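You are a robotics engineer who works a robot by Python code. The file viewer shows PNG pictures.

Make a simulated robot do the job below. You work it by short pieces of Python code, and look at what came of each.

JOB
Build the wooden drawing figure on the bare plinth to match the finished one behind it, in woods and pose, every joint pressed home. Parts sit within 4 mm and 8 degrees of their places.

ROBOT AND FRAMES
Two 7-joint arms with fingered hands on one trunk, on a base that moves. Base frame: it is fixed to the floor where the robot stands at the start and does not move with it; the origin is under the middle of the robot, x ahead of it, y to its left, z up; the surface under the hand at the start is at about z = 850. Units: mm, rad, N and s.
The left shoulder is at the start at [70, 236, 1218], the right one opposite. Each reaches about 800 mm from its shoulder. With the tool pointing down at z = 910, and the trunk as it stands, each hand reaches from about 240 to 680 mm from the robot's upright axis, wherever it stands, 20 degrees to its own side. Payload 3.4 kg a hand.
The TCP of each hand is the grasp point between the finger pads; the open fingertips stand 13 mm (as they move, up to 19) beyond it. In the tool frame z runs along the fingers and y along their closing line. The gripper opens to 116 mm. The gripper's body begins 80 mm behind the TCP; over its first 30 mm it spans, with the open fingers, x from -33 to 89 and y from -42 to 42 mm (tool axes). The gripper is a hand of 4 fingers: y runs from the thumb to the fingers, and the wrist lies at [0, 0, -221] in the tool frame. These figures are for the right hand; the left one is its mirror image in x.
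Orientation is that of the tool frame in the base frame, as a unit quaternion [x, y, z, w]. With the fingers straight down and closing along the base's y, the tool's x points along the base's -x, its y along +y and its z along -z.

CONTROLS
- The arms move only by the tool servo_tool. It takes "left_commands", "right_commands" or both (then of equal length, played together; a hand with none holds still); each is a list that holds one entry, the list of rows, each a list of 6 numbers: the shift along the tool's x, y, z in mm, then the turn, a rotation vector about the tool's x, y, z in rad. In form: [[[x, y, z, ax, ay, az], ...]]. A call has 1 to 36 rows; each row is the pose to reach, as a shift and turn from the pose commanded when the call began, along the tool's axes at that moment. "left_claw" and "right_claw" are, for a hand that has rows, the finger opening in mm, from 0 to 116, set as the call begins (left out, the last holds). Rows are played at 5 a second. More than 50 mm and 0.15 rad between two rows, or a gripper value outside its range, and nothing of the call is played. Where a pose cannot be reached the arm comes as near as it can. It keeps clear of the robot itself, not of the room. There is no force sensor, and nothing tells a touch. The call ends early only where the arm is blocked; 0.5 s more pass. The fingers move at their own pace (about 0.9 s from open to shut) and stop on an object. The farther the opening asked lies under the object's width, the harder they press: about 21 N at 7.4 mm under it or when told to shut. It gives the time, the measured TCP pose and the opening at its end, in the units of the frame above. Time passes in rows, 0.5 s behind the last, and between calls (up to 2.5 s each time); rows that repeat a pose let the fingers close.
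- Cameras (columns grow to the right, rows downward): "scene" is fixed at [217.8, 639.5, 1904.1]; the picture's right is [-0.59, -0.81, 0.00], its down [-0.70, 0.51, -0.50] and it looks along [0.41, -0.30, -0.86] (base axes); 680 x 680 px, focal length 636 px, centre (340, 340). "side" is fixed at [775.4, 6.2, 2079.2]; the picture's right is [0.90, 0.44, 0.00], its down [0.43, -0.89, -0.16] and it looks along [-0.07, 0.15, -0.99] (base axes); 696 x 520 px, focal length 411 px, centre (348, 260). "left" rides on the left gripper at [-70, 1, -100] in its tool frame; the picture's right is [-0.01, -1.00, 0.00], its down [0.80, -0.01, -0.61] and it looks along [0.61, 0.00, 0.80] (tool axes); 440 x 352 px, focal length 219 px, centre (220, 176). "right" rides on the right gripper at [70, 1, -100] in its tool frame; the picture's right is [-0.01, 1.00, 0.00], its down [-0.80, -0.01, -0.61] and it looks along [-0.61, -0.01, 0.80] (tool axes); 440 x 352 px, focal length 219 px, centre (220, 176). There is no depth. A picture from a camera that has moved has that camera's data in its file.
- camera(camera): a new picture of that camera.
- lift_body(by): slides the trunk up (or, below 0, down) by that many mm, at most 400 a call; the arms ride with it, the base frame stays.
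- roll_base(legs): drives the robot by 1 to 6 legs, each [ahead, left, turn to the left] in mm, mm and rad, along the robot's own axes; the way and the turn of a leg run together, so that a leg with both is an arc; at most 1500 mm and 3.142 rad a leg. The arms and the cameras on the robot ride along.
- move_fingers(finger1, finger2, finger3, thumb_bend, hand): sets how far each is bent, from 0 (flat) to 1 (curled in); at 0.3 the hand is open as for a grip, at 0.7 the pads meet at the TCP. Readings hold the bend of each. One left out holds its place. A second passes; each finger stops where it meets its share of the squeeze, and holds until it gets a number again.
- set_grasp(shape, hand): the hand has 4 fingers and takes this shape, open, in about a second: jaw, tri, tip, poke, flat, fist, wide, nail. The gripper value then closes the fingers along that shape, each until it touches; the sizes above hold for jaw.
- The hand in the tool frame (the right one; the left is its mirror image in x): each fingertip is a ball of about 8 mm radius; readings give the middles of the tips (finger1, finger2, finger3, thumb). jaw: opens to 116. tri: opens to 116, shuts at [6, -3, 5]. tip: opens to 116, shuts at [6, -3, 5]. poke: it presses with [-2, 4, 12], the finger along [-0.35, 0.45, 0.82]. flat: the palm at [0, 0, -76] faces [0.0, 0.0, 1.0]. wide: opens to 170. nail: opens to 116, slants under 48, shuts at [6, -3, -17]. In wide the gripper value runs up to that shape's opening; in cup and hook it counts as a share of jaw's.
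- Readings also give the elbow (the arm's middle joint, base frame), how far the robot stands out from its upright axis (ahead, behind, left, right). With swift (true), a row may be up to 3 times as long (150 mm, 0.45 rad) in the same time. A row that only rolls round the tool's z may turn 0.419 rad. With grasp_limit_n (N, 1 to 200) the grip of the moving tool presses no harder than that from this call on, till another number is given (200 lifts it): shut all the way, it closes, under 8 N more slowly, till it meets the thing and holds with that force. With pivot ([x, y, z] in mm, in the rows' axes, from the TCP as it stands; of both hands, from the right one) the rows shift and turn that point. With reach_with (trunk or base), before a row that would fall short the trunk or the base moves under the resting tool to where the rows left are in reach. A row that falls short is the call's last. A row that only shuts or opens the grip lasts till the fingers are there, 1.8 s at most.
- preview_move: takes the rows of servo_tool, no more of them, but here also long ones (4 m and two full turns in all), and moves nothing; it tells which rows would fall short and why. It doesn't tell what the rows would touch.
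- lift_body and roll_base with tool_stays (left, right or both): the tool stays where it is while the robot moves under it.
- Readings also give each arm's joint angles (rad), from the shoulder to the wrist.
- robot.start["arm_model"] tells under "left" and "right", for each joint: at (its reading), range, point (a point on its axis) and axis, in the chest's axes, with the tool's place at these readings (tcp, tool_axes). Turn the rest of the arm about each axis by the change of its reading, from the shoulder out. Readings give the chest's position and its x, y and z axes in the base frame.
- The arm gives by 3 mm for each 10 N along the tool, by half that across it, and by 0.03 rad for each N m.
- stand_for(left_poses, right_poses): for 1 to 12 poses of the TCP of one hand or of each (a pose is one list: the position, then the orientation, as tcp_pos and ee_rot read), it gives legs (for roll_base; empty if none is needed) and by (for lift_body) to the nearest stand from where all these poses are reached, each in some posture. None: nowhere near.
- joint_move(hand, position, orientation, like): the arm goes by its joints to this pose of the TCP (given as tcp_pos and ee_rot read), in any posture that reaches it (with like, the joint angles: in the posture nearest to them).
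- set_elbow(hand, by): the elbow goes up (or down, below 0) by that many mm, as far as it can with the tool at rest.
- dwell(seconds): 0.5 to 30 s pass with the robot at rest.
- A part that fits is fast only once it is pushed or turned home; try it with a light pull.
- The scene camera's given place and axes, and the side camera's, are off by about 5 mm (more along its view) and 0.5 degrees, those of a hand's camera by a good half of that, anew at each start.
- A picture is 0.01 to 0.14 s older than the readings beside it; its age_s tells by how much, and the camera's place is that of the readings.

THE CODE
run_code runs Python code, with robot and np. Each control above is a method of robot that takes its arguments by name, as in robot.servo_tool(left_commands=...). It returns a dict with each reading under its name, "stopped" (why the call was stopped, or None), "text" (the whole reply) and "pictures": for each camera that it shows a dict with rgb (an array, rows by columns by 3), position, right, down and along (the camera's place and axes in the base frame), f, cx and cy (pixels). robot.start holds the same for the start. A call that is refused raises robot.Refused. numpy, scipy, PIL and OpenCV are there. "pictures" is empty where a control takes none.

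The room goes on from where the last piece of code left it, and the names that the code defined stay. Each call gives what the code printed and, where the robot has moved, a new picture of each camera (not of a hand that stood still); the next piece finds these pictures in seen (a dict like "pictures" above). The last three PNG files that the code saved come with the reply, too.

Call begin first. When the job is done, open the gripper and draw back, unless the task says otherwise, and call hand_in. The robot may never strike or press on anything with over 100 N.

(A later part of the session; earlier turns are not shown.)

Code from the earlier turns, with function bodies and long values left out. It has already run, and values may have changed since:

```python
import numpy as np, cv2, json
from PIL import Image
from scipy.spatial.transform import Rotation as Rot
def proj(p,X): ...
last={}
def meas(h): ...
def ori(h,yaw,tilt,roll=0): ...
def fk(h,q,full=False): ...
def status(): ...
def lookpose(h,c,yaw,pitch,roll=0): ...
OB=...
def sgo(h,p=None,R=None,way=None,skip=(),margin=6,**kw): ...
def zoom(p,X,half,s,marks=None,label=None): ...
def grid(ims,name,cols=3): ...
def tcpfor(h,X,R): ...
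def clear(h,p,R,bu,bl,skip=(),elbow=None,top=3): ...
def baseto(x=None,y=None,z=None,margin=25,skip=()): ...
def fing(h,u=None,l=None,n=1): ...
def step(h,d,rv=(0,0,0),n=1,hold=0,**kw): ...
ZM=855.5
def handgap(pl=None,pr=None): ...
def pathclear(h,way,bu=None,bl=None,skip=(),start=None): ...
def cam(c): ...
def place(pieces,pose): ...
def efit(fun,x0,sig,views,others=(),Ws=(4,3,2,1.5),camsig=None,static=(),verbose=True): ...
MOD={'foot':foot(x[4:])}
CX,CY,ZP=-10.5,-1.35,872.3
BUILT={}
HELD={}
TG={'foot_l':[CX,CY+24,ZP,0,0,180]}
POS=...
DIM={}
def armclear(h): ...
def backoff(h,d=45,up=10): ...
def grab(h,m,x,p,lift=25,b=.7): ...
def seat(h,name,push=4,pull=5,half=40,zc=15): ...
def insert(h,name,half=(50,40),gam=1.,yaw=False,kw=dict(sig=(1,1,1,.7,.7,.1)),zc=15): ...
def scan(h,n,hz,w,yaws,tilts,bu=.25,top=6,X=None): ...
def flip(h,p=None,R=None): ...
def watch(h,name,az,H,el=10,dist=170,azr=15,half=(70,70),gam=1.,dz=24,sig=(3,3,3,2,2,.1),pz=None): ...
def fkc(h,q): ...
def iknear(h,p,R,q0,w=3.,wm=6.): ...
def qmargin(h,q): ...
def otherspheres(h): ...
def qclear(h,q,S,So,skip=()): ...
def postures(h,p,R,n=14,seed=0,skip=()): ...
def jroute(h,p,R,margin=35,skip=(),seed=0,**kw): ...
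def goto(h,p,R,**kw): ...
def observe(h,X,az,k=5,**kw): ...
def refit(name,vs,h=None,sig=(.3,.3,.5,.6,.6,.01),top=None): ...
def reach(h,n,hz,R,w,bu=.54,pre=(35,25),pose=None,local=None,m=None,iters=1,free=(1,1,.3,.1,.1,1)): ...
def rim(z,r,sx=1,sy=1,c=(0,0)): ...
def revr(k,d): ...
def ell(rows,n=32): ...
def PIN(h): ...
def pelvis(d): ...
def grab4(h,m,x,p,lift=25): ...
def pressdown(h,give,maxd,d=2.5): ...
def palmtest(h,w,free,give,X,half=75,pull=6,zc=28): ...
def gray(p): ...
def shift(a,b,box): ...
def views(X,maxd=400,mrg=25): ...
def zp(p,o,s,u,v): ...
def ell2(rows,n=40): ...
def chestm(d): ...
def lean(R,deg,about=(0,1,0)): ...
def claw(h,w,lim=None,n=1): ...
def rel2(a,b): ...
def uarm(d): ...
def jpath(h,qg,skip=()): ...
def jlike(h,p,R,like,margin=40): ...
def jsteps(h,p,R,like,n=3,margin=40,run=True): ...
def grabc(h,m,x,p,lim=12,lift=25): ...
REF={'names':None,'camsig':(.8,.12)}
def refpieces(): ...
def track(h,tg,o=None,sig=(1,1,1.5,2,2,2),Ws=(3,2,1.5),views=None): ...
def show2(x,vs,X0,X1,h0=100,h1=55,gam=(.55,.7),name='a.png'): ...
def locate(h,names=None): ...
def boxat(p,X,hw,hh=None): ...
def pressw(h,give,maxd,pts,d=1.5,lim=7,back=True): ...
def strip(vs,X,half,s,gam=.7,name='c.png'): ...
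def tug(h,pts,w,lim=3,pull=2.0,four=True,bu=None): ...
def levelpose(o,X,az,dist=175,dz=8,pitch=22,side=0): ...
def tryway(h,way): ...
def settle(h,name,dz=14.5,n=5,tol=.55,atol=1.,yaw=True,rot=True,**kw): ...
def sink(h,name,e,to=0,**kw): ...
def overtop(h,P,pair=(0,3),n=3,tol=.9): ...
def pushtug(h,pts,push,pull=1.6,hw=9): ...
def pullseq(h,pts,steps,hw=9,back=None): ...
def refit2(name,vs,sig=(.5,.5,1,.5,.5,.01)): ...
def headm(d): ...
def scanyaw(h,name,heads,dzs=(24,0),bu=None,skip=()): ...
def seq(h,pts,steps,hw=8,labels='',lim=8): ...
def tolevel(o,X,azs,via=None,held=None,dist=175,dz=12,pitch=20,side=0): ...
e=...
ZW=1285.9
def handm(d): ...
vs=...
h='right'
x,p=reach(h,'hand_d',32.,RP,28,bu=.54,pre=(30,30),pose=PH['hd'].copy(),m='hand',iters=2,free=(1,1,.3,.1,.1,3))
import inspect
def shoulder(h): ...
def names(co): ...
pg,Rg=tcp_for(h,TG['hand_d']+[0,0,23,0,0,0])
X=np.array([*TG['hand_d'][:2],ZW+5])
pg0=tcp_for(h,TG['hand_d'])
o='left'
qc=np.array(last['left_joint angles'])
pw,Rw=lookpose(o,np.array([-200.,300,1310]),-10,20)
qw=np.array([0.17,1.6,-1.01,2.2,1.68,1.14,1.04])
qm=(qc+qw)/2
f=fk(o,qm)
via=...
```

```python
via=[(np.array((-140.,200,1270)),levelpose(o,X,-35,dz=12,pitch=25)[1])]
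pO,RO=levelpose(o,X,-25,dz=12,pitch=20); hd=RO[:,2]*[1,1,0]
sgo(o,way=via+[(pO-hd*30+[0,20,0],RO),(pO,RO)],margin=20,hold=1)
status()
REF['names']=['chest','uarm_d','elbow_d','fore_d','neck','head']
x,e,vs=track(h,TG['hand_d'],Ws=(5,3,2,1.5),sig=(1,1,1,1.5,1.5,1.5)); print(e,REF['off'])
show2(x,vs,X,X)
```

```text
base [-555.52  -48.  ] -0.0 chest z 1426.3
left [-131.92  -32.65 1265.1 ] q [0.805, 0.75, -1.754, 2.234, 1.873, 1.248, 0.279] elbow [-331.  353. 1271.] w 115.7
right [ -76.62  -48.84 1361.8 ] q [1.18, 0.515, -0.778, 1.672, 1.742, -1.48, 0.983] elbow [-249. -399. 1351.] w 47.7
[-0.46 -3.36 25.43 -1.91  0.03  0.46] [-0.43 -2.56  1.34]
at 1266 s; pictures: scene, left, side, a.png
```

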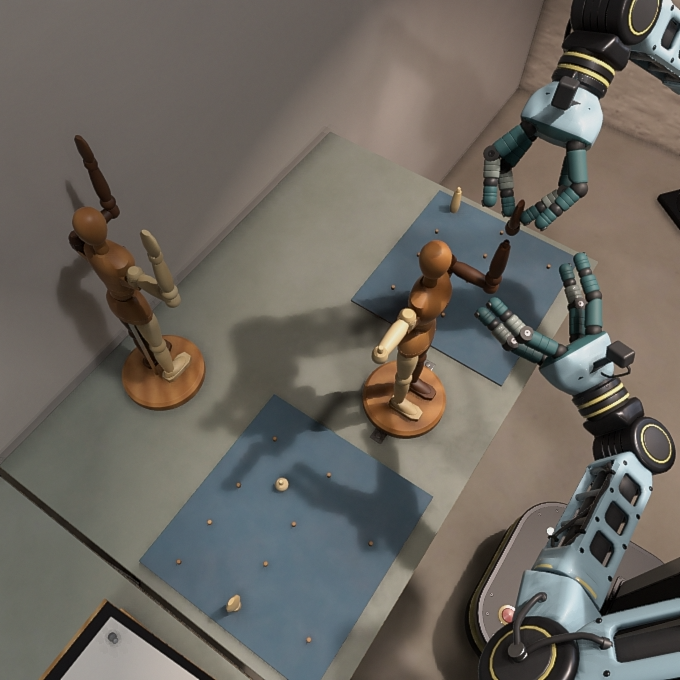

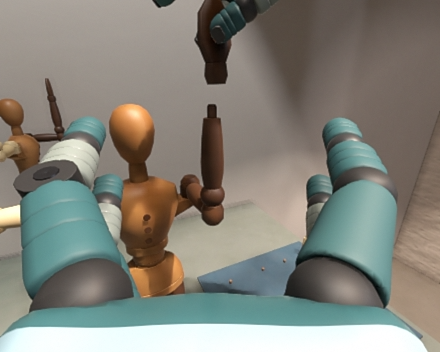

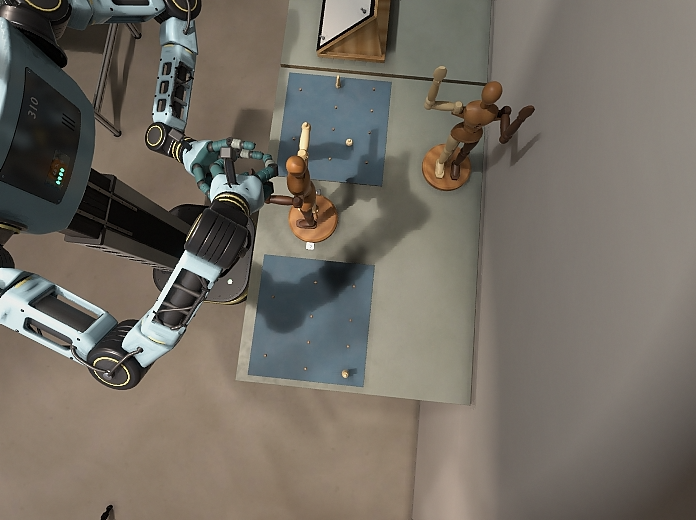

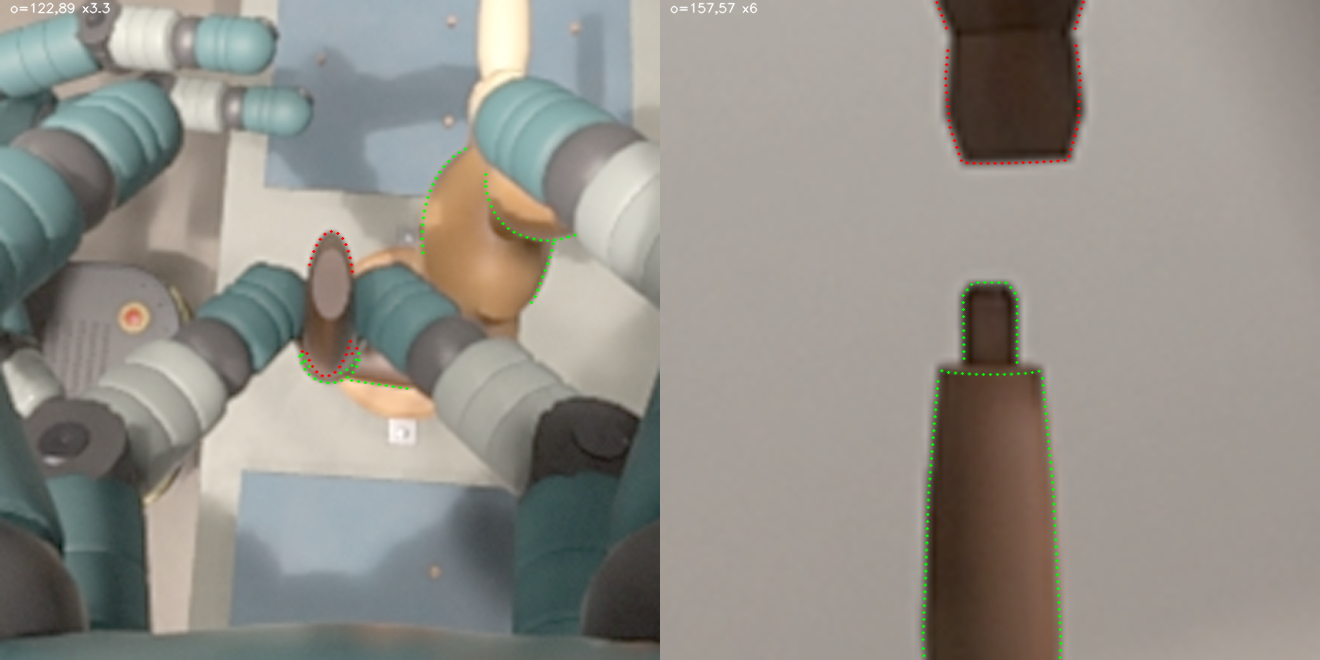

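```python
KH=dict(sig=(1,1,1,1,.8,.8))
x,e,vs,ok=settle(h,'hand_d',dz=14,yaw=True,atol=1.2,**KH); print(ok)
show2(x,vs,X,X)
```

```text
align [-0.59 -3.33 25.43 -1.91  0.15  0.5 ] [-0.46 -2.57  1.43]
align [-0.13  1.51 13.01 -0.32  0.44  1.16] [ 0.28 -0.34 -0.26]
align [ 0.19 -0.31 14.39 -0.42  0.65  0.44] [-0.46 -0.5   0.17]
True
at 1268 s; pictures: scene, right, side, a.png
```

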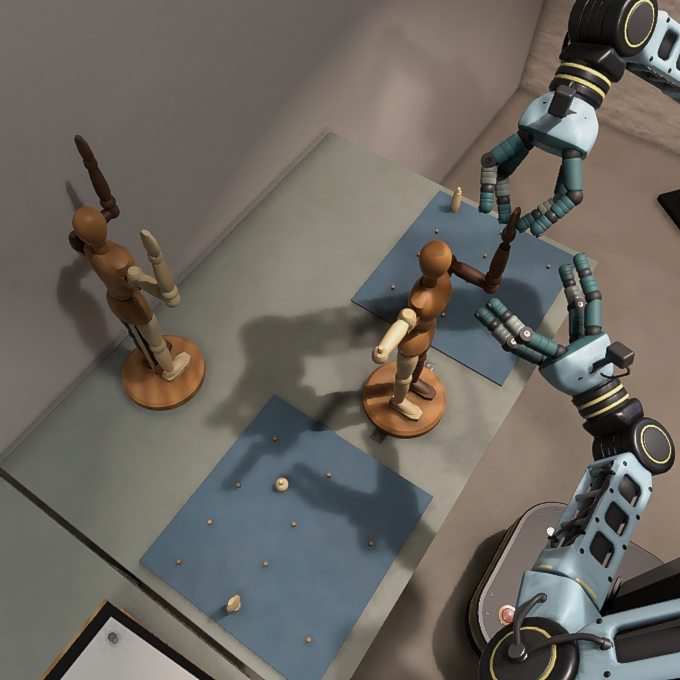

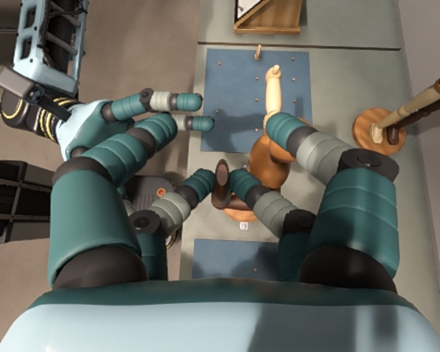

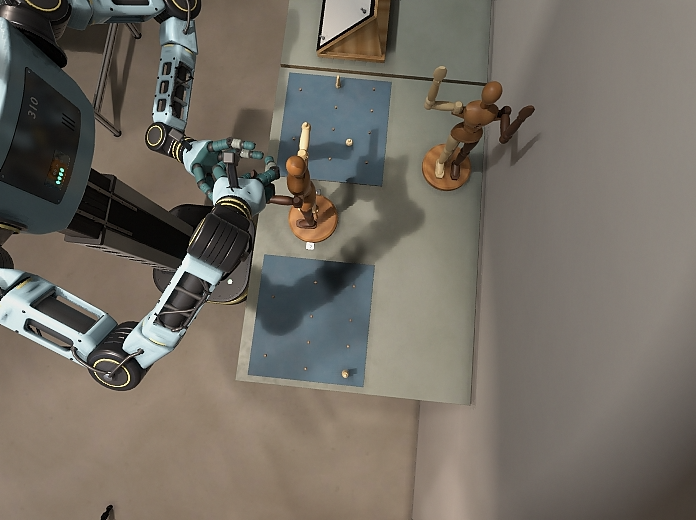

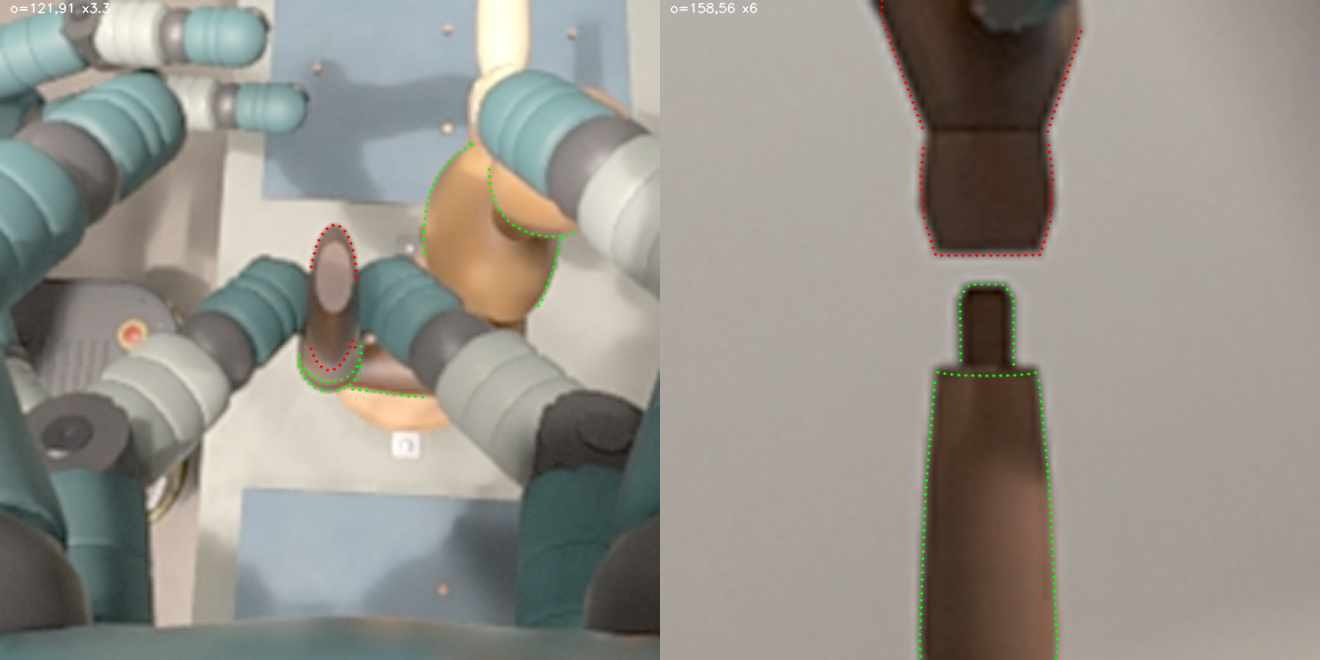

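```python
x,e,vs=sink(h,'hand_d',e,to=-1,**KH)
show2(x,vs,X,X)
```

```text
cmd 12.4 [-0.93  0.1  11.44 -0.05  1.82  1.58]
cmd 10.4 [-1.32  0.66 10.17  0.18  2.43  2.36]
cmd 8.4 [-0.9   0.72  8.04  0.99  3.2   2.81]
cmd 6.4 [-0.08  0.27  6.72  1.51  3.51  3.19]
cmd 4.4 [0.34 0.13 4.42 1.75 3.56 4.25]
cmd 2.4 [-0.33  0.47  2.94  1.73  4.29  3.96]
cmd 0.4 [0.41 0.14 0.59 1.92 4.08 3.87]
cmd -1.0 [-0.56  0.62  0.48  1.67  4.37  3.73]
at 1272 s; pictures: scene, right, side, a.png
```

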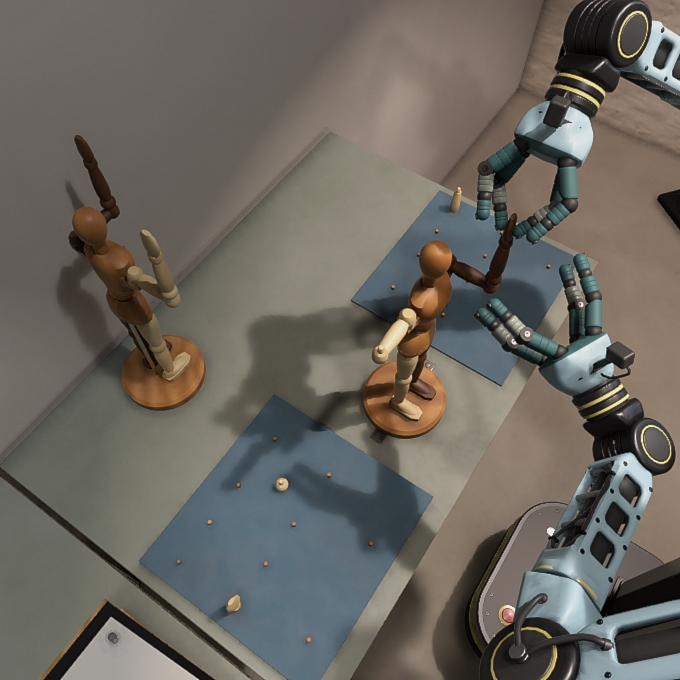

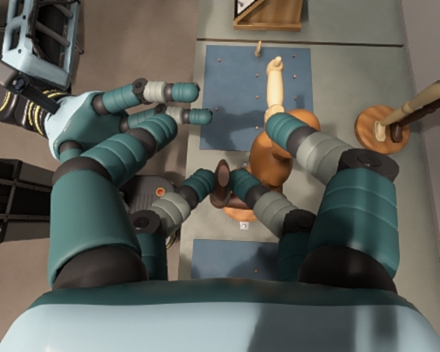

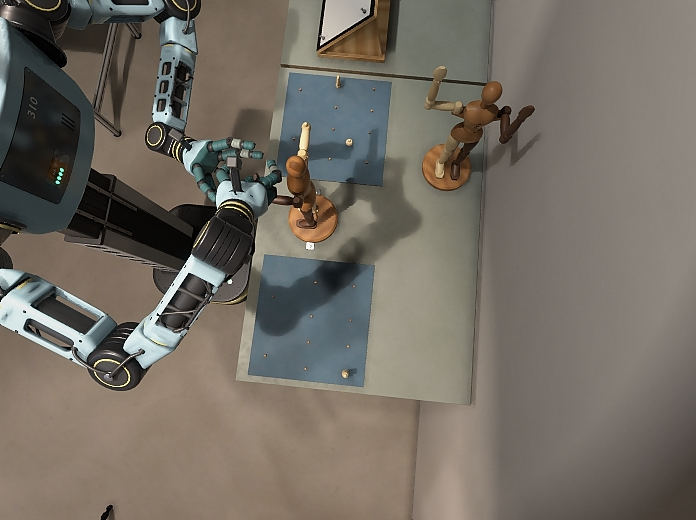

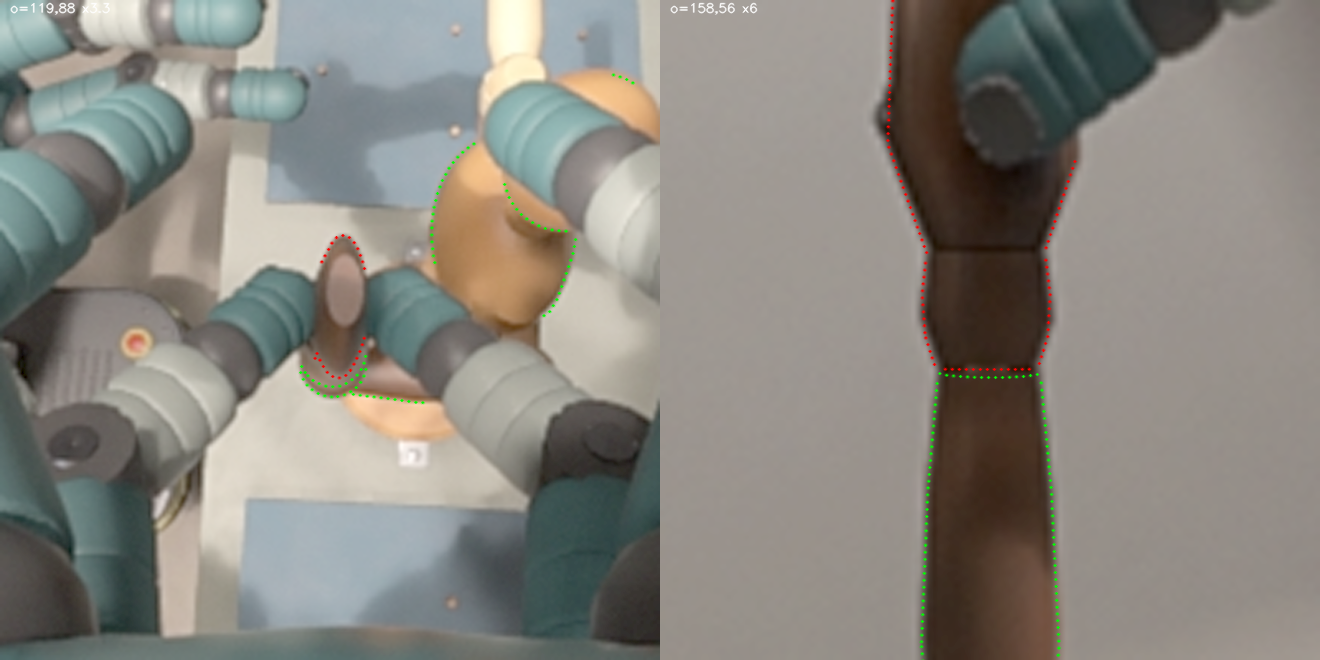

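```python
pn,Rn=meas(h); print(pn, np.degrees(Rot.from_matrix(Rn@Rg.T).as_rotvec()).round(2))
status(); print(last['text'][:1500])
```

```text
[ -74.69  -48.48 1338.1 ] [ 1.87  0.11 -0.86]
base [-555.52  -48.  ] -0.0 chest z 1426.5
left [-132.31  -31.66 1265.8 ] q [0.805, 0.752, -1.754, 2.231, 1.871, 1.246, 0.283] elbow [-330.  353. 1268.] w 115.7
right [ -74.69  -48.48 1338.1 ] q [1.103, 0.536, -0.778, 1.696, 1.717, -1.419, 0.951] elbow [-257. -407. 1333.] w 47.7
time_s: 1272.4
left_tcp_pos: [431.5, 187.0, 1265.8]
left_ee_rot: [0.027, 0.592, -0.035, 0.805]
left_width: 115.7
left_shape: jaw
left_bend: [0.3, 0.3, 0.3, 0.3]
left_fingertips: [[-19.2, 65.9, 4.3], [18.6, 65.9, 4.2], [18.6, -65.8, 4.4], [-19.4, -65.6, 4.7]]
left_joint angles: [0.805, 0.752, -1.754, 2.231, 1.871, 1.246, 0.283]
left_elbow: [114.3, 481.4, 1268.3]
right_tcp_pos: [491.4, 190.9, 1338.1]
right_ee_rot: [0.501, 0.757, 0.233, -0.349]
right_width: 47.7
right_shape: fingers
right_bend: [0.54, 0.68, 0.68, 0.54]
right_fingertips: [[19.2, 32.0, 4.6], [-18.4, 10.5, 5.9], [-18.7, -10.6, 6.3], [17.9, -31.7, 4.9]]
right_joint angles: [1.103, 0.536, -0.778, 1.696, 1.717, -1.419, 0.951]
right_elbow: [442.7, -208.7, 1332.7]
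right joints allow a turn about the tool's z of: [2.094, -3.84]
trunk travel left (down, up): [-933.0, 7.0]
robot x, y, heading: [39.4, 26.9, 0.349]
stands out: [546.0, 263.0, 467.0, 435.0]
chest position: [41.8, 27.8, 1426.5]
chest axes: [[0.939, 0.3439, -0.0019], [-0.3439, 0.939, -0.0001], [0.0017, 0.0008, 1.0]]
at 1272 s; pictures: none, as the robot has not moved
```

```python
step(h,(-2,0,0),hold=1)
for i in range(2):
    x,e,vs=track(h,TG['hand_d'],Ws=(4,2.5,1.5),sig=(1,1,1,2,2,2)); print(e,meas(h)[0],REF['off'])
show2(x,vs,X+[0,0,30],X+[0,0,10],h0=45,h1=70)
```

```text
[-1.57  0.74  0.04  1.75  3.04  3.28] [ -76.59  -49.91 1336.3 ] [-1.32 -1.09 -0.29]
[-1.72  0.88  0.51  1.67  3.35  3.37] [ -76.59  -49.91 1336.3 ] [-1.3  -0.93 -0.45]
at 1273 s; pictures: scene, side, a.png
```

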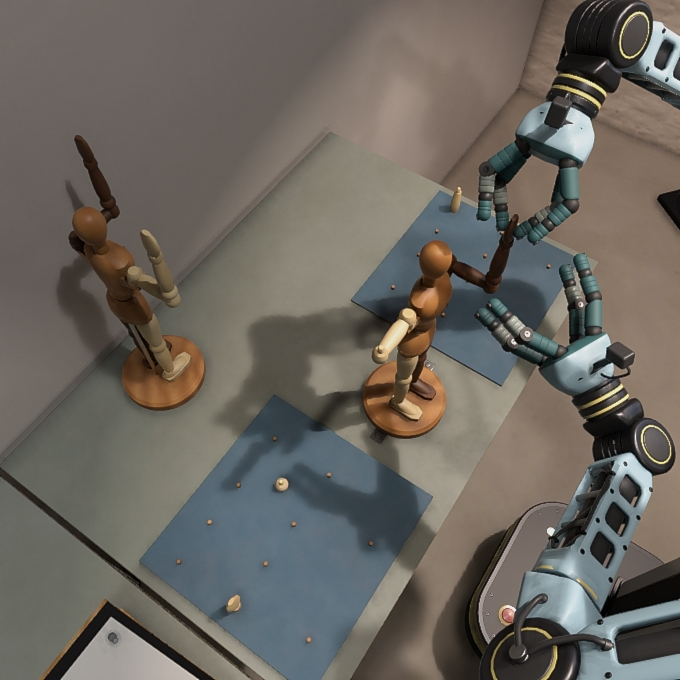

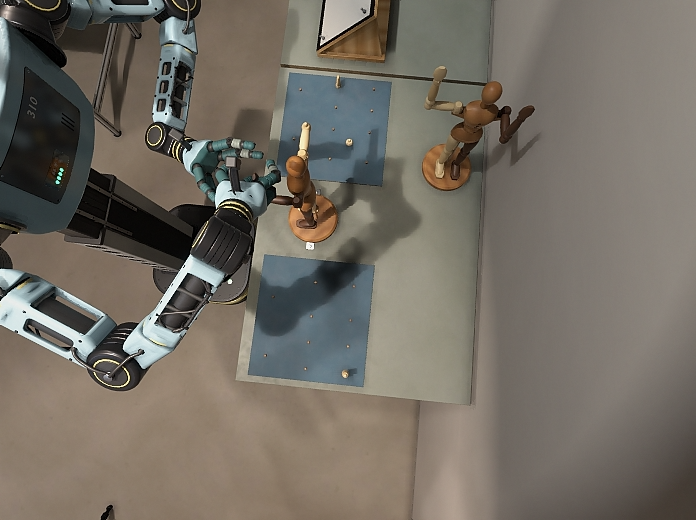

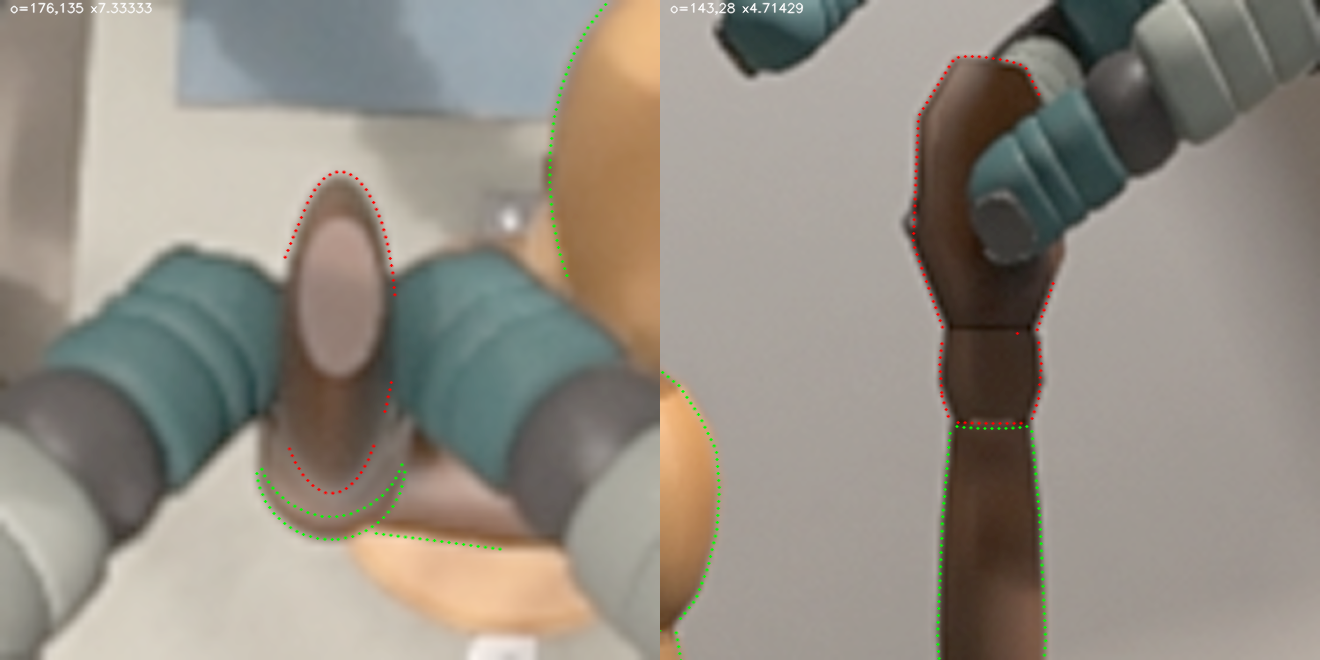

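```python
print(DIM['hand'] if 'hand' in DIM else None, [np.round(m_.max(0),1) for m_ in MOD['hand']])
def topoval(p,c,zt,r=12,s=12,name='a.png'):
    "rectified picture of the plane z=zt round c; fit an ellipse to the bright top face"
    g=np.arange(-r,r,1/s); XX,YY=np.meshgrid(g,-g)
    W=np.stack([c[0]+XX,c[1]+YY,0*XX+zt],-1).reshape(-1,3)
    uv=proj(p,W).reshape(len(g),len(g),2).astype(np.float32)
    im=cv2.remap(p['rgb'],uv[...,0],uv[...,1],cv2.INTER_CUBIC)
    return im,g
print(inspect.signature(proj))
ims=[]
for i in range(3):
    pp=cam(h); im,g=topoval(pp,x[:2]+[2,-1],x[2]+max(m_[:,2].max() for m_ in MOD['hand'])); ims.append(im.astype(float))
im=np.mean(ims,0).astype(np.uint8); Image.fromarray(im).resize((576,576)).save('a.png')
```

```text
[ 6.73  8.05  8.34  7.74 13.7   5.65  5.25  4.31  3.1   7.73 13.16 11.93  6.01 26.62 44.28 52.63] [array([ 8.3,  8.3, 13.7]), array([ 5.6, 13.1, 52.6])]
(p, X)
at 1273 s; pictures: a.png
```

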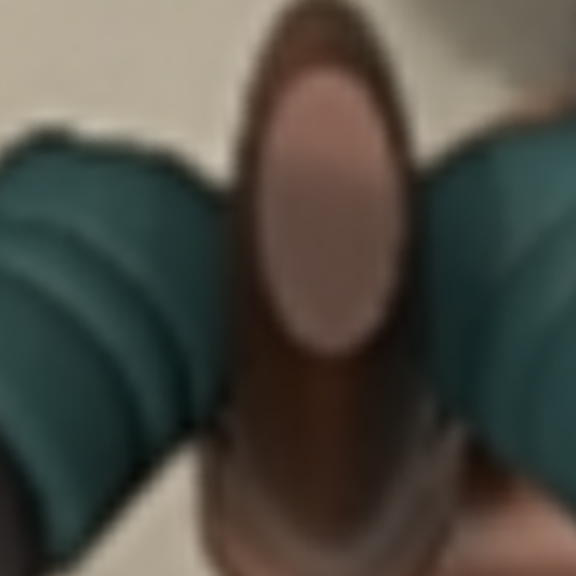

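```python
gr=cv2.GaussianBlur(im.astype(np.float32).mean(2),(0,0),2)
c0=np.array([165,106.]); pts=[]
for a in np.radians(np.arange(0,360,6)):
    d=np.array([np.cos(a)*37,np.sin(a)*72]); t=np.linspace(.75,1.2,46); P=c0+t[:,None]*d
    v=cv2.remap(gr,P[:,0].astype(np.float32)[None],P[:,1].astype(np.float32)[None],cv2.INTER_LINEAR)[0]; i=np.argmin(np.gradient(v)); pts.append(P[i])
print(cv2.fitEllipse(np.array(pts,np.float32)))
step(h,(0,0,0),(0,0,-1.5),hold=1)
A=np.array([*TG['hand_d'][:2],0])
pts=[A+[0,0,ZW+13.7],A+[0,0,ZW-52],A+[-2,-8,ZW+36]]
out,c=seq(h,pts,[-1.5,-1.5,-1.2,2.5,1.7,1.3,1.2],hw=9,labels='paddle neck | forearm ball | fingertip')
grid([zoom(q,proj(out[0],[A+[0,0,ZW+15]])[0],40,4) for q in(out[0],out[3],out[-1])],'a.png') if False else None
```

```text
((164.1924591064453, 105.49015045166016), (72.04135131835938, 142.67236328125), 177.94757080078125)
paddle neck | forearm ball | fingertip
 -1.5 tcp  -0.5 (-0.03  0.18 0.98) ( 0.28 -0.14 1.00) ( 0.05  0.88 0.99)
 -3.0 tcp  -0.2 (-0.10  0.34 0.93) ( 0.23 -0.09 1.00) ( 0.02  1.69 0.98)
 -4.2 tcp  -1.1 ( 0.63  0.54 0.92) ( 0.28 -0.15 1.00) ( 0.80  2.96 0.99)
 -1.7 tcp  -1.1 ( 0.52  0.02 0.92) ( 0.33 -0.41 0.99) ( 0.70  2.68 0.97)
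 -0.0 tcp  -0.7 ( 0.54 -0.07 0.93) ( 0.39 -0.49 0.99) ( 0.74  2.00 0.98)
  1.3 tcp  -0.3 (-0.19 -0.10 0.98) ( 0.21 -0.20 1.00) ( 0.10  1.25 0.98)
  2.5 tcp   0.6 ( 0.45 -0.48 0.90) ( 0.26 -0.55 1.00) ( 0.92  0.16 0.99)
at 1277 s; pictures: scene, side
```

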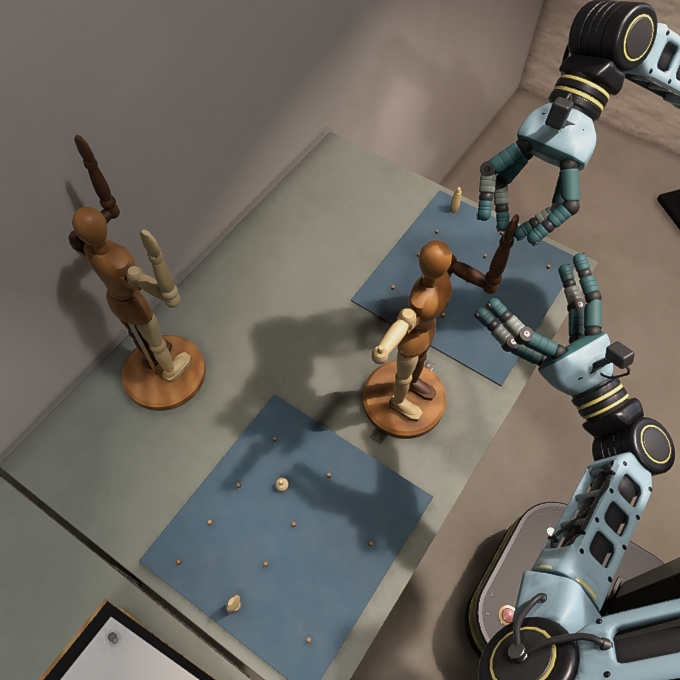

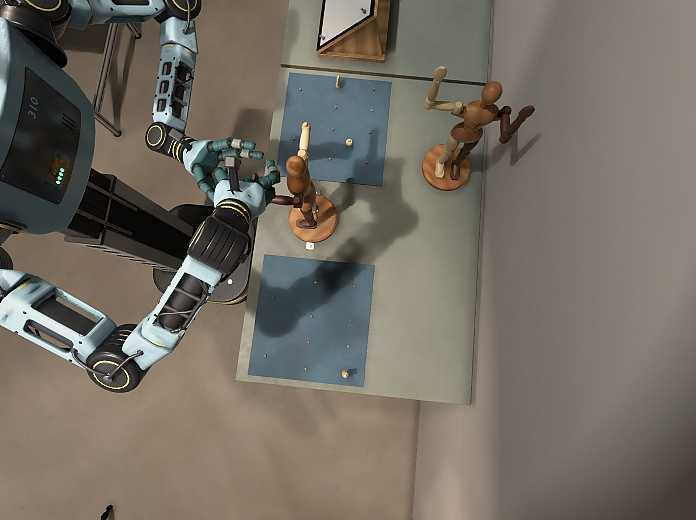

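```python
step(h,(0,0,-2.2),hold=1)
fing(h,l=.56)
step(h,(0,-6,14),n=2,hold=1)
HELD.pop(h,None) if False else None
def oval(hh,c,zt):
    ims=[topoval(cam(hh),c,zt)[0].astype(float) for i in range(3)]
    return np.mean(ims,0).astype(np.uint8)
im=oval(h,TG['hand_d'][:2],ZW+52.6); Image.fromarray(im).resize((576,576)).save('a.png')
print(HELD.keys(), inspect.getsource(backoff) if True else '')
```

```text
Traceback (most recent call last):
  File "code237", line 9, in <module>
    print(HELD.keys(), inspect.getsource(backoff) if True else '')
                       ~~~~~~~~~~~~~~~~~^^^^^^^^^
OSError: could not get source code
at 1280 s; pictures: scene, right, side, a.png
```

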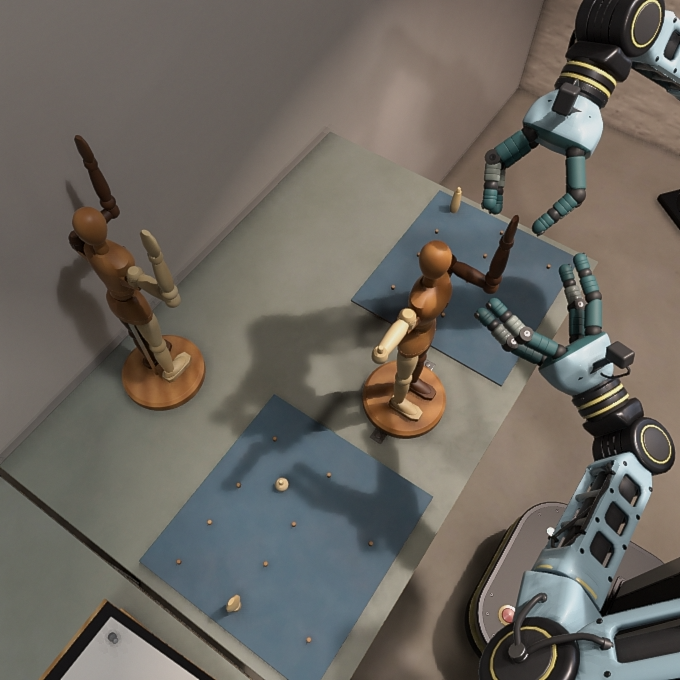

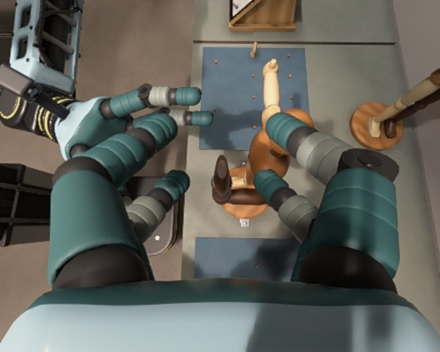

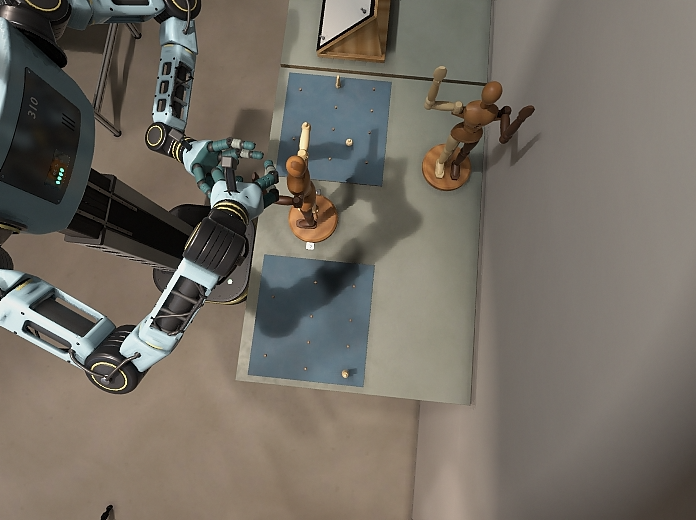

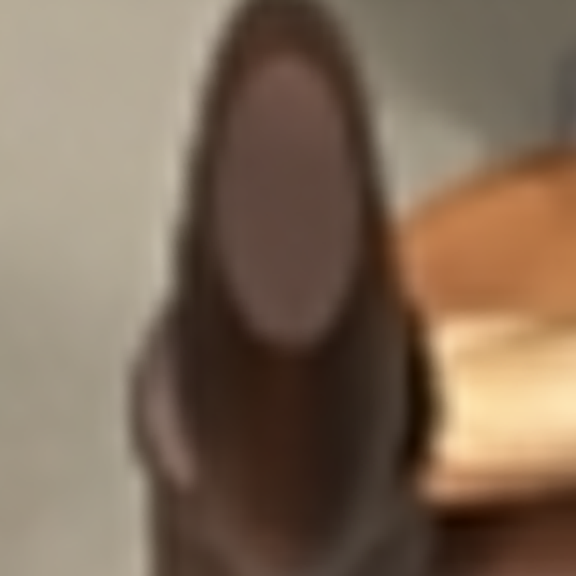

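```python
print(list(HELD.items())[:2] and {k:v[0] if v else None for k,v in HELD.items()})
HELD.pop(h,None)
BUILT['hand_d']=('hand',TG['hand_d'].copy())
A=TG['hand_d'][:3]
OB['B_hand_d']=(A+[0,0,8],A+[0,0,42],13)
OB.pop('B_fore_d_peg',None)
step(h,(0,-45,35),n=3,hold=1)
vs=[cam('left'),cam('right')]
st,rest=refpieces()
for p in vs: p['extra']=np.zeros(6)
efit(lambda x:[],[0],[1],vs,others=rest,static=st,camsig=REF['camsig'],Ws=(6,4,2.5,1.5),verbose=False)
x=efit(lambda x:place(MOD['hand'],x),TG['hand_d'],(1,1,1,3,3,3),vs,others=st,Ws=(4,2.5,1.5)); print(x-TG['hand_d'])
show2(x,vs,A+[0,0,10],A+[0,0,10],h0=70,h1=70)
```

```text
{'right': 'hand'}
fit [ -76.89  -56.68 1286.08   -0.22    0.39    2.52] sd [0.21 0.15 0.09 0.27 0.36 0.62] n/med [(116, 0.11), (61, 0.21)]
[-0.29  0.07  0.18 -0.22  0.39  2.52]
Traceback (most recent call last):
  File "code238", line 13, in <module>
    show2(x,vs,A+[0,0,10],A+[0,0,10],h0=70,h1=70)
    ~~~~~^^^^^^^^^^^^^^^^^^^^^^^^^^^^^^^^^^^^^^^^
  File "code150", line 22, in show2
    m=HELD[vs[0]['name']][0]; st=refpieces()[0]
      ~~~~^^^^^^^^^^^^^^^
KeyError: 'left'
at 1281 s; pictures: scene, right, side
```

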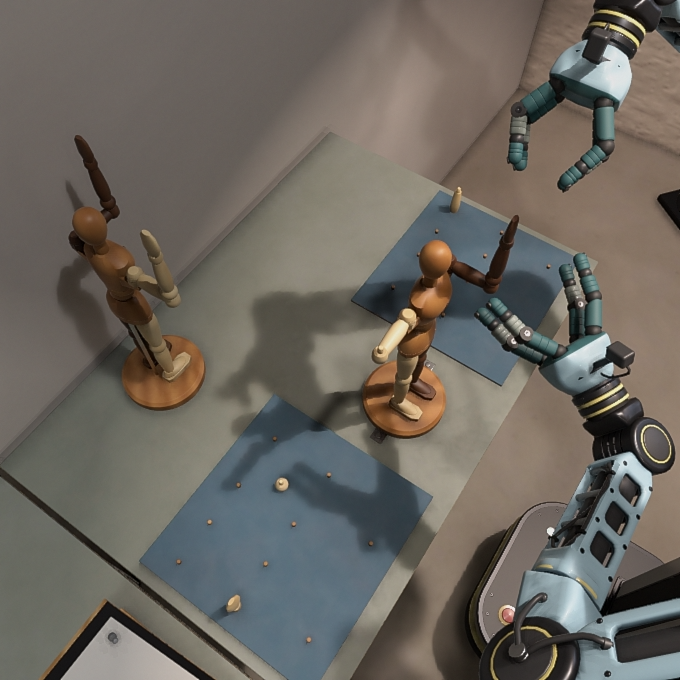

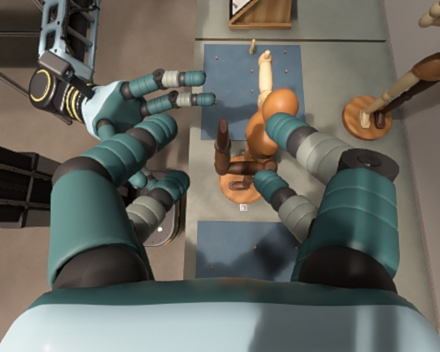

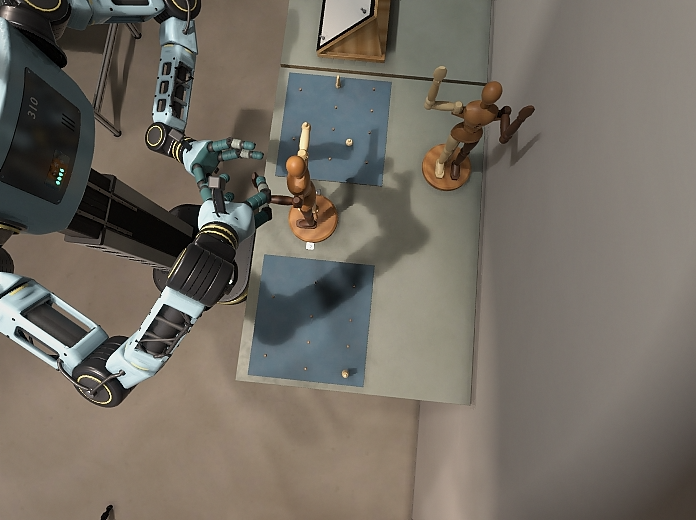

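```python
TG['elbow_l']=np.array([CX-.1,CY+121.4,1211.7,0,0,0]); print(TG['elbow_d'],BUILT['elbow_d'],BUILT['uarm_l'],POS['elbow_l'],DIM['elbow'])
h='left'
scan(h,'elbow_l',10.8,45,(-60,-40,-20,0,20),(22,),bu=.54)
for hd_ in(-60,-40,-20,0,20):
    R=ori(h,hd_,22); p_=tcpfor(h,TG['elbow_l'][:3]+[0,0,10.8],R)
    gs=[]
    for az in(0,15,30):
        gs.append(round(handgap(pl=(p_,R),pr=levelpose('right',TG['elbow_l'][:3],az,dz=12,pitch=20))))
    print(hd_,clear(h,p_,R,.54,.6),gs)
for az in(0,15,30): print(az,clear('right',*levelpose('right',TG['elbow_l'][:3],az,dz=12,pitch=20),.3,.3))
```

```text
[-76.6, -56.75, np.float64(1211.7063338175708), 0, 0, np.float64(6.820081517202684)] ('elbow', array([ -76.6 ,  -56.75, 1211.71,    0.  ,    0.  ,    0.  ])) ('uarm', array([ -10.6 ,   54.05, 1191.6 ,    0.  ,    0.  ,   90.  ])) [ 73.81 253.13] [ 7.54 10.44 11.04 10.04  7.96 16.45  4.03 10.08]
(133.8, -40, 22, 'hand_l', 622) (123.6, -20, 22, 'hand_l', 610) (119.4, -60, 22, 'hand_l', 640) (109.5, 0, 22, 'B_uarm_l', 603) (93.8, 20, 22, 'B_uarm_l', 605)
-60 [(7.5, 'B_uarm_l'), (11.2, 'B_uarm_l_peg'), (36.0, 'B_brk')] [0, 6, 15]
-40 [(4.1, 'B_uarm_l'), (11.2, 'B_uarm_l_peg'), (35.2, 'B_brk')] [15, 2, 2]
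-20 [(0.6, 'B_uarm_l'), (11.2, 'B_uarm_l_peg'), (30.6, 'B_head')] [35, 20, 6]
0 [(-0.9, 'B_uarm_l'), (11.3, 'B_uarm_l_peg'), (36.4, 'B_head')] [53, 40, 25]
20 [(0.6, 'B_uarm_l'), (11.2, 'B_uarm_l_peg'), (36.2, 'B_head')] [34, 48, 44]
0 [(27.4, 'B_chest_a'), (29.4, 'B_brk'), (37.9, 'B_uarm_l')]
15 [(7.4, 'B_chest_a'), (12.1, 'B_brk'), (22.3, 'B_uarm_l')]
30 [(-7.5, 'B_chest_a'), (-4.1, 'B_brk'), (7.5, 'B_uarm_l')]
at 1281 s; pictures: none, as the robot has not moved
```

```python
XE=TG['elbow_l'][:3]
for hd_ in(-70,-60,-50,-40):
    R=ori(h,hd_,22); p_=tcpfor(h,XE+[0,0,10.8],R)
    print(hd_,clear(h,p_,R,.54,.6)[:1],[round(handgap(pl=(p_,R),pr=levelpose('right',XE,az,dz=12,pitch=20,dist=185))) for az in(-30,-20,-10,0)])
RE=ori(h,-55,22)
way=[(np.array([-165.,0,1265]),meas(h)[1]),(np.array([-150.,190,1250]),lookpose(h,np.zeros(3),-35,30)[1]),(np.array([-60.,290,1180]),RE)]
print(pathclear(h,way),tryway(h,way))
Ro=lookpose('right',np.zeros(3),45,40)[1]
wayr=[(np.array([-150.,-170,1380]),ori('right',70,70)),(np.array([-190.,-170,1290]),Ro)]
print(pathclear('right',wayr),tryway('right',wayr))
```

```text
-70 [(8.7, 'B_uarm_l')] [21, 11, 4, 4]
-60 [(7.5, 'B_uarm_l')] [32, 21, 11, 4]
-50 [(5.9, 'B_uarm_l')] [42, 32, 21, 11]
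-40 [(4.1, 'B_uarm_l')] [52, 42, 32, 21]
[(64.9, 'B_chest_a'), (65.9, 'B_head'), (68.1, 'B_fore_d')] left hand would fall short: row 12 (row 12: joint 2, 7 at its end (1 is at the shoulder); short by 12.0 mm and 0.122 rad; another posture of the arm reaches the
[(49.9, 'B_hand_d'), (53.2, 'other'), (86.0, 'B_fore_d')] right hand would fall short: row 4, 5, 6 (row 4: joint 4 at its end (1 is at the shoulder); short by 4.0 mm and 0.017 rad; the last pose is in reach with the tr
at 1281 s; pictures: scene, side
```

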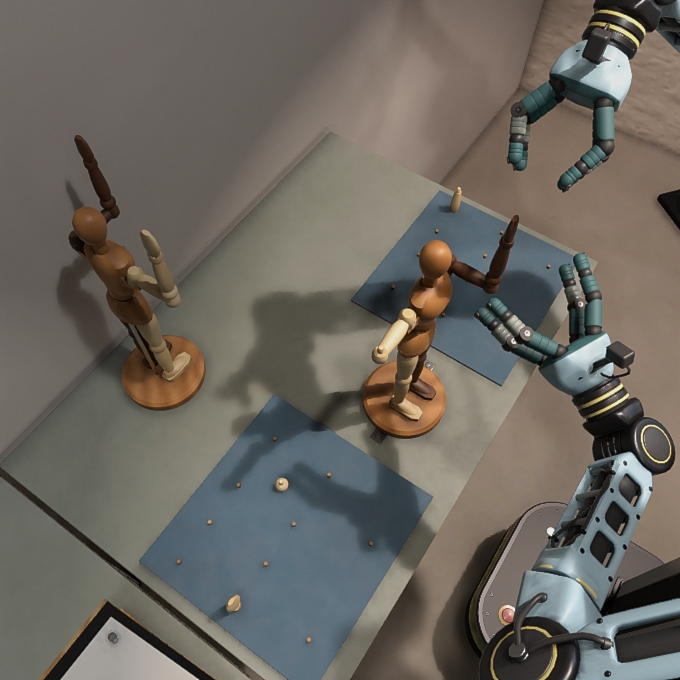

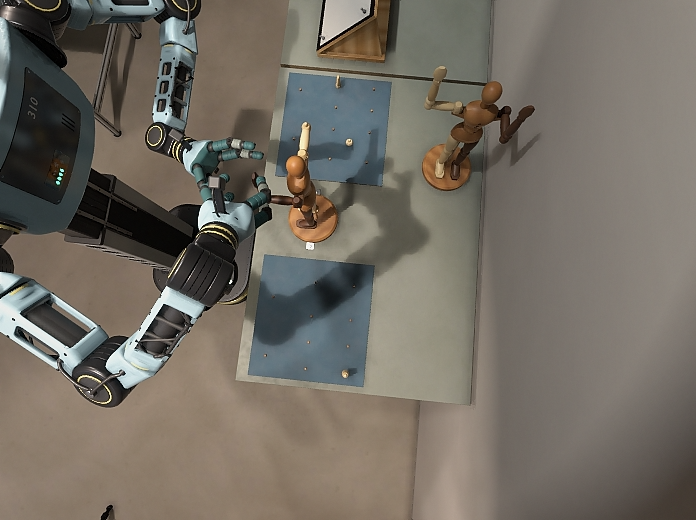

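```python
way=[(np.array([-165.,0,1265]),meas(h)[1]),(np.array([-150.,190,1250]),lookpose(h,np.zeros(3),-35,30)[1]),(np.array([-60.,250,1230]),ori(h,-30,60))]
r=tryway(h,way); print(pathclear(h,way),r)
if r=='ok': sgo(h,way=way,margin=30)
Ro=lookpose('right',np.zeros(3),70,35)[1]
wayr=[(np.array([-160.,-150,1380]),ori('right',85,65)),(np.array([-200.,-60,1290]),Ro)]
r=tryway('right',wayr); print(pathclear('right',wayr),r)
if r=='ok': sgo('right',way=wayr,margin=30)
status()
```

```text
[(64.9, 'B_chest_a'), (65.9, 'B_head'), (68.1, 'B_fore_d')] ok
[(48.1, 'B_hand_d'), (72.6, 'B_fore_d'), (86.1, 'B_elbow_d')] ok
base [-555.52  -48.  ] -0.0 chest z 1425.8
left [ -56.96  248.15 1231.6 ] q [0.522, 1.74, -0.888, 2.194, 1.445, -0.14, 1.604] elbow [-482.  461. 1454.] w 115.7
right [-198.57  -62.56 1289.8 ] q [-0.192, 0.801, -0.344, 2.442, 1.773, -0.456, 0.525] elbow [-495. -476. 1226.] w 47.7
at 1287 s; pictures: scene, right, left, side
```

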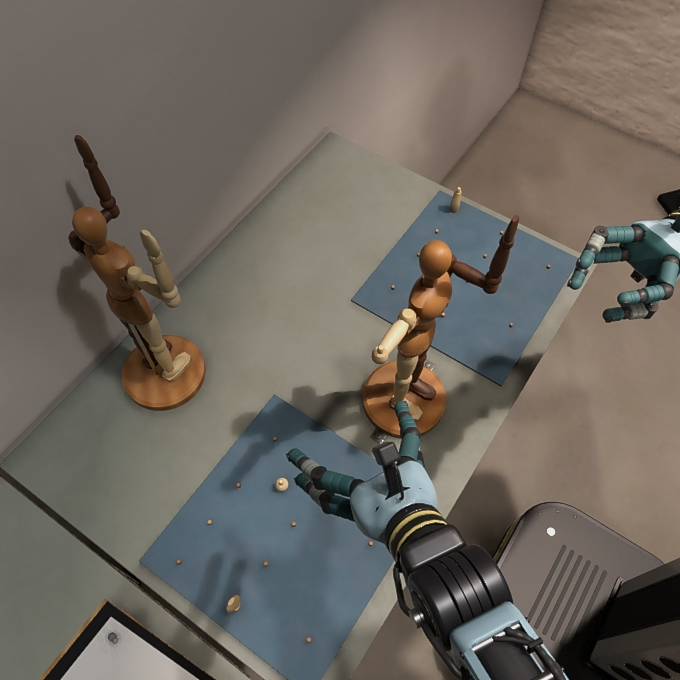

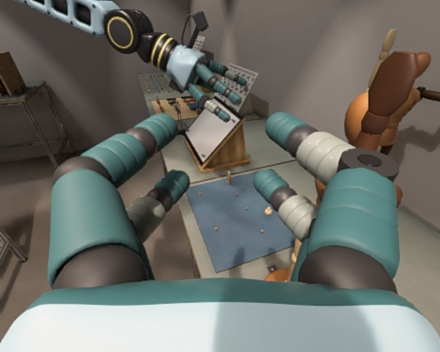

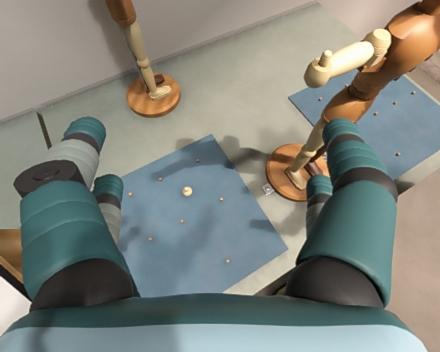

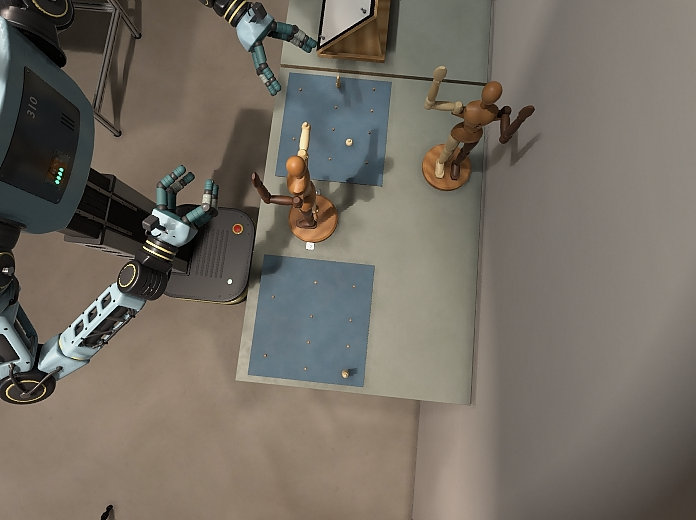

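```python
baseto(-550,130,1290,margin=30)
status(); print(armclear('left'),armclear('right'))
XG=np.r_[POS['elbow_l'],ZM+11.1]
pG=tcpfor(h,XG,RE); print(np.linalg.norm(pG-221*RE[:,2]-shoulder(h)))
for a in postures(h,pG,RE,n=10)[:5]: print(round(a[0],2),a[1].round(2))
way=[(pG+[-40,50,130],RE),(pG+[-20,29,25],RE),(pG,RE)]
print(tryway(h,way))
```

```text
base [-549.4   126.11] 0.1 chest z 1291.1
left [ -51.94  423.93 1095.8 ] q [0.531, 1.738, -0.895, 2.194, 1.445, -0.14, 1.604] elbow [-479.  636. 1316.] w 115.7
right [-192.93  114.92 1155.  ] q [-0.188, 0.801, -0.346, 2.442, 1.772, -0.456, 0.529] elbow [-491. -296. 1093.] w 47.7
[(75.3, 'easel'), (97.7, 'easel2'), (166.3, 'hand_l')] [(109.1, 'B_chest_a'), (117.7, 'B_pelvis'), (117.7, 'B_uarm_d')]
558.8228796427695
0.66 [ 1.11  0.28 -1.37  0.73  1.44 -0.96  0.97]
0.66 [ 1.13  0.28 -1.43  0.73  1.5  -0.94  0.97]
0.66 [ 1.14  0.28 -1.45  0.73  1.51 -0.94  0.97]
0.66 [ 1.14  0.29 -1.46  0.73 -1.62  0.93 -2.17]
0.65 [ 1.19  0.29 -1.59  0.73  1.64 -0.89  0.97]
ok
at 1292 s; pictures: scene, right, left, side
```

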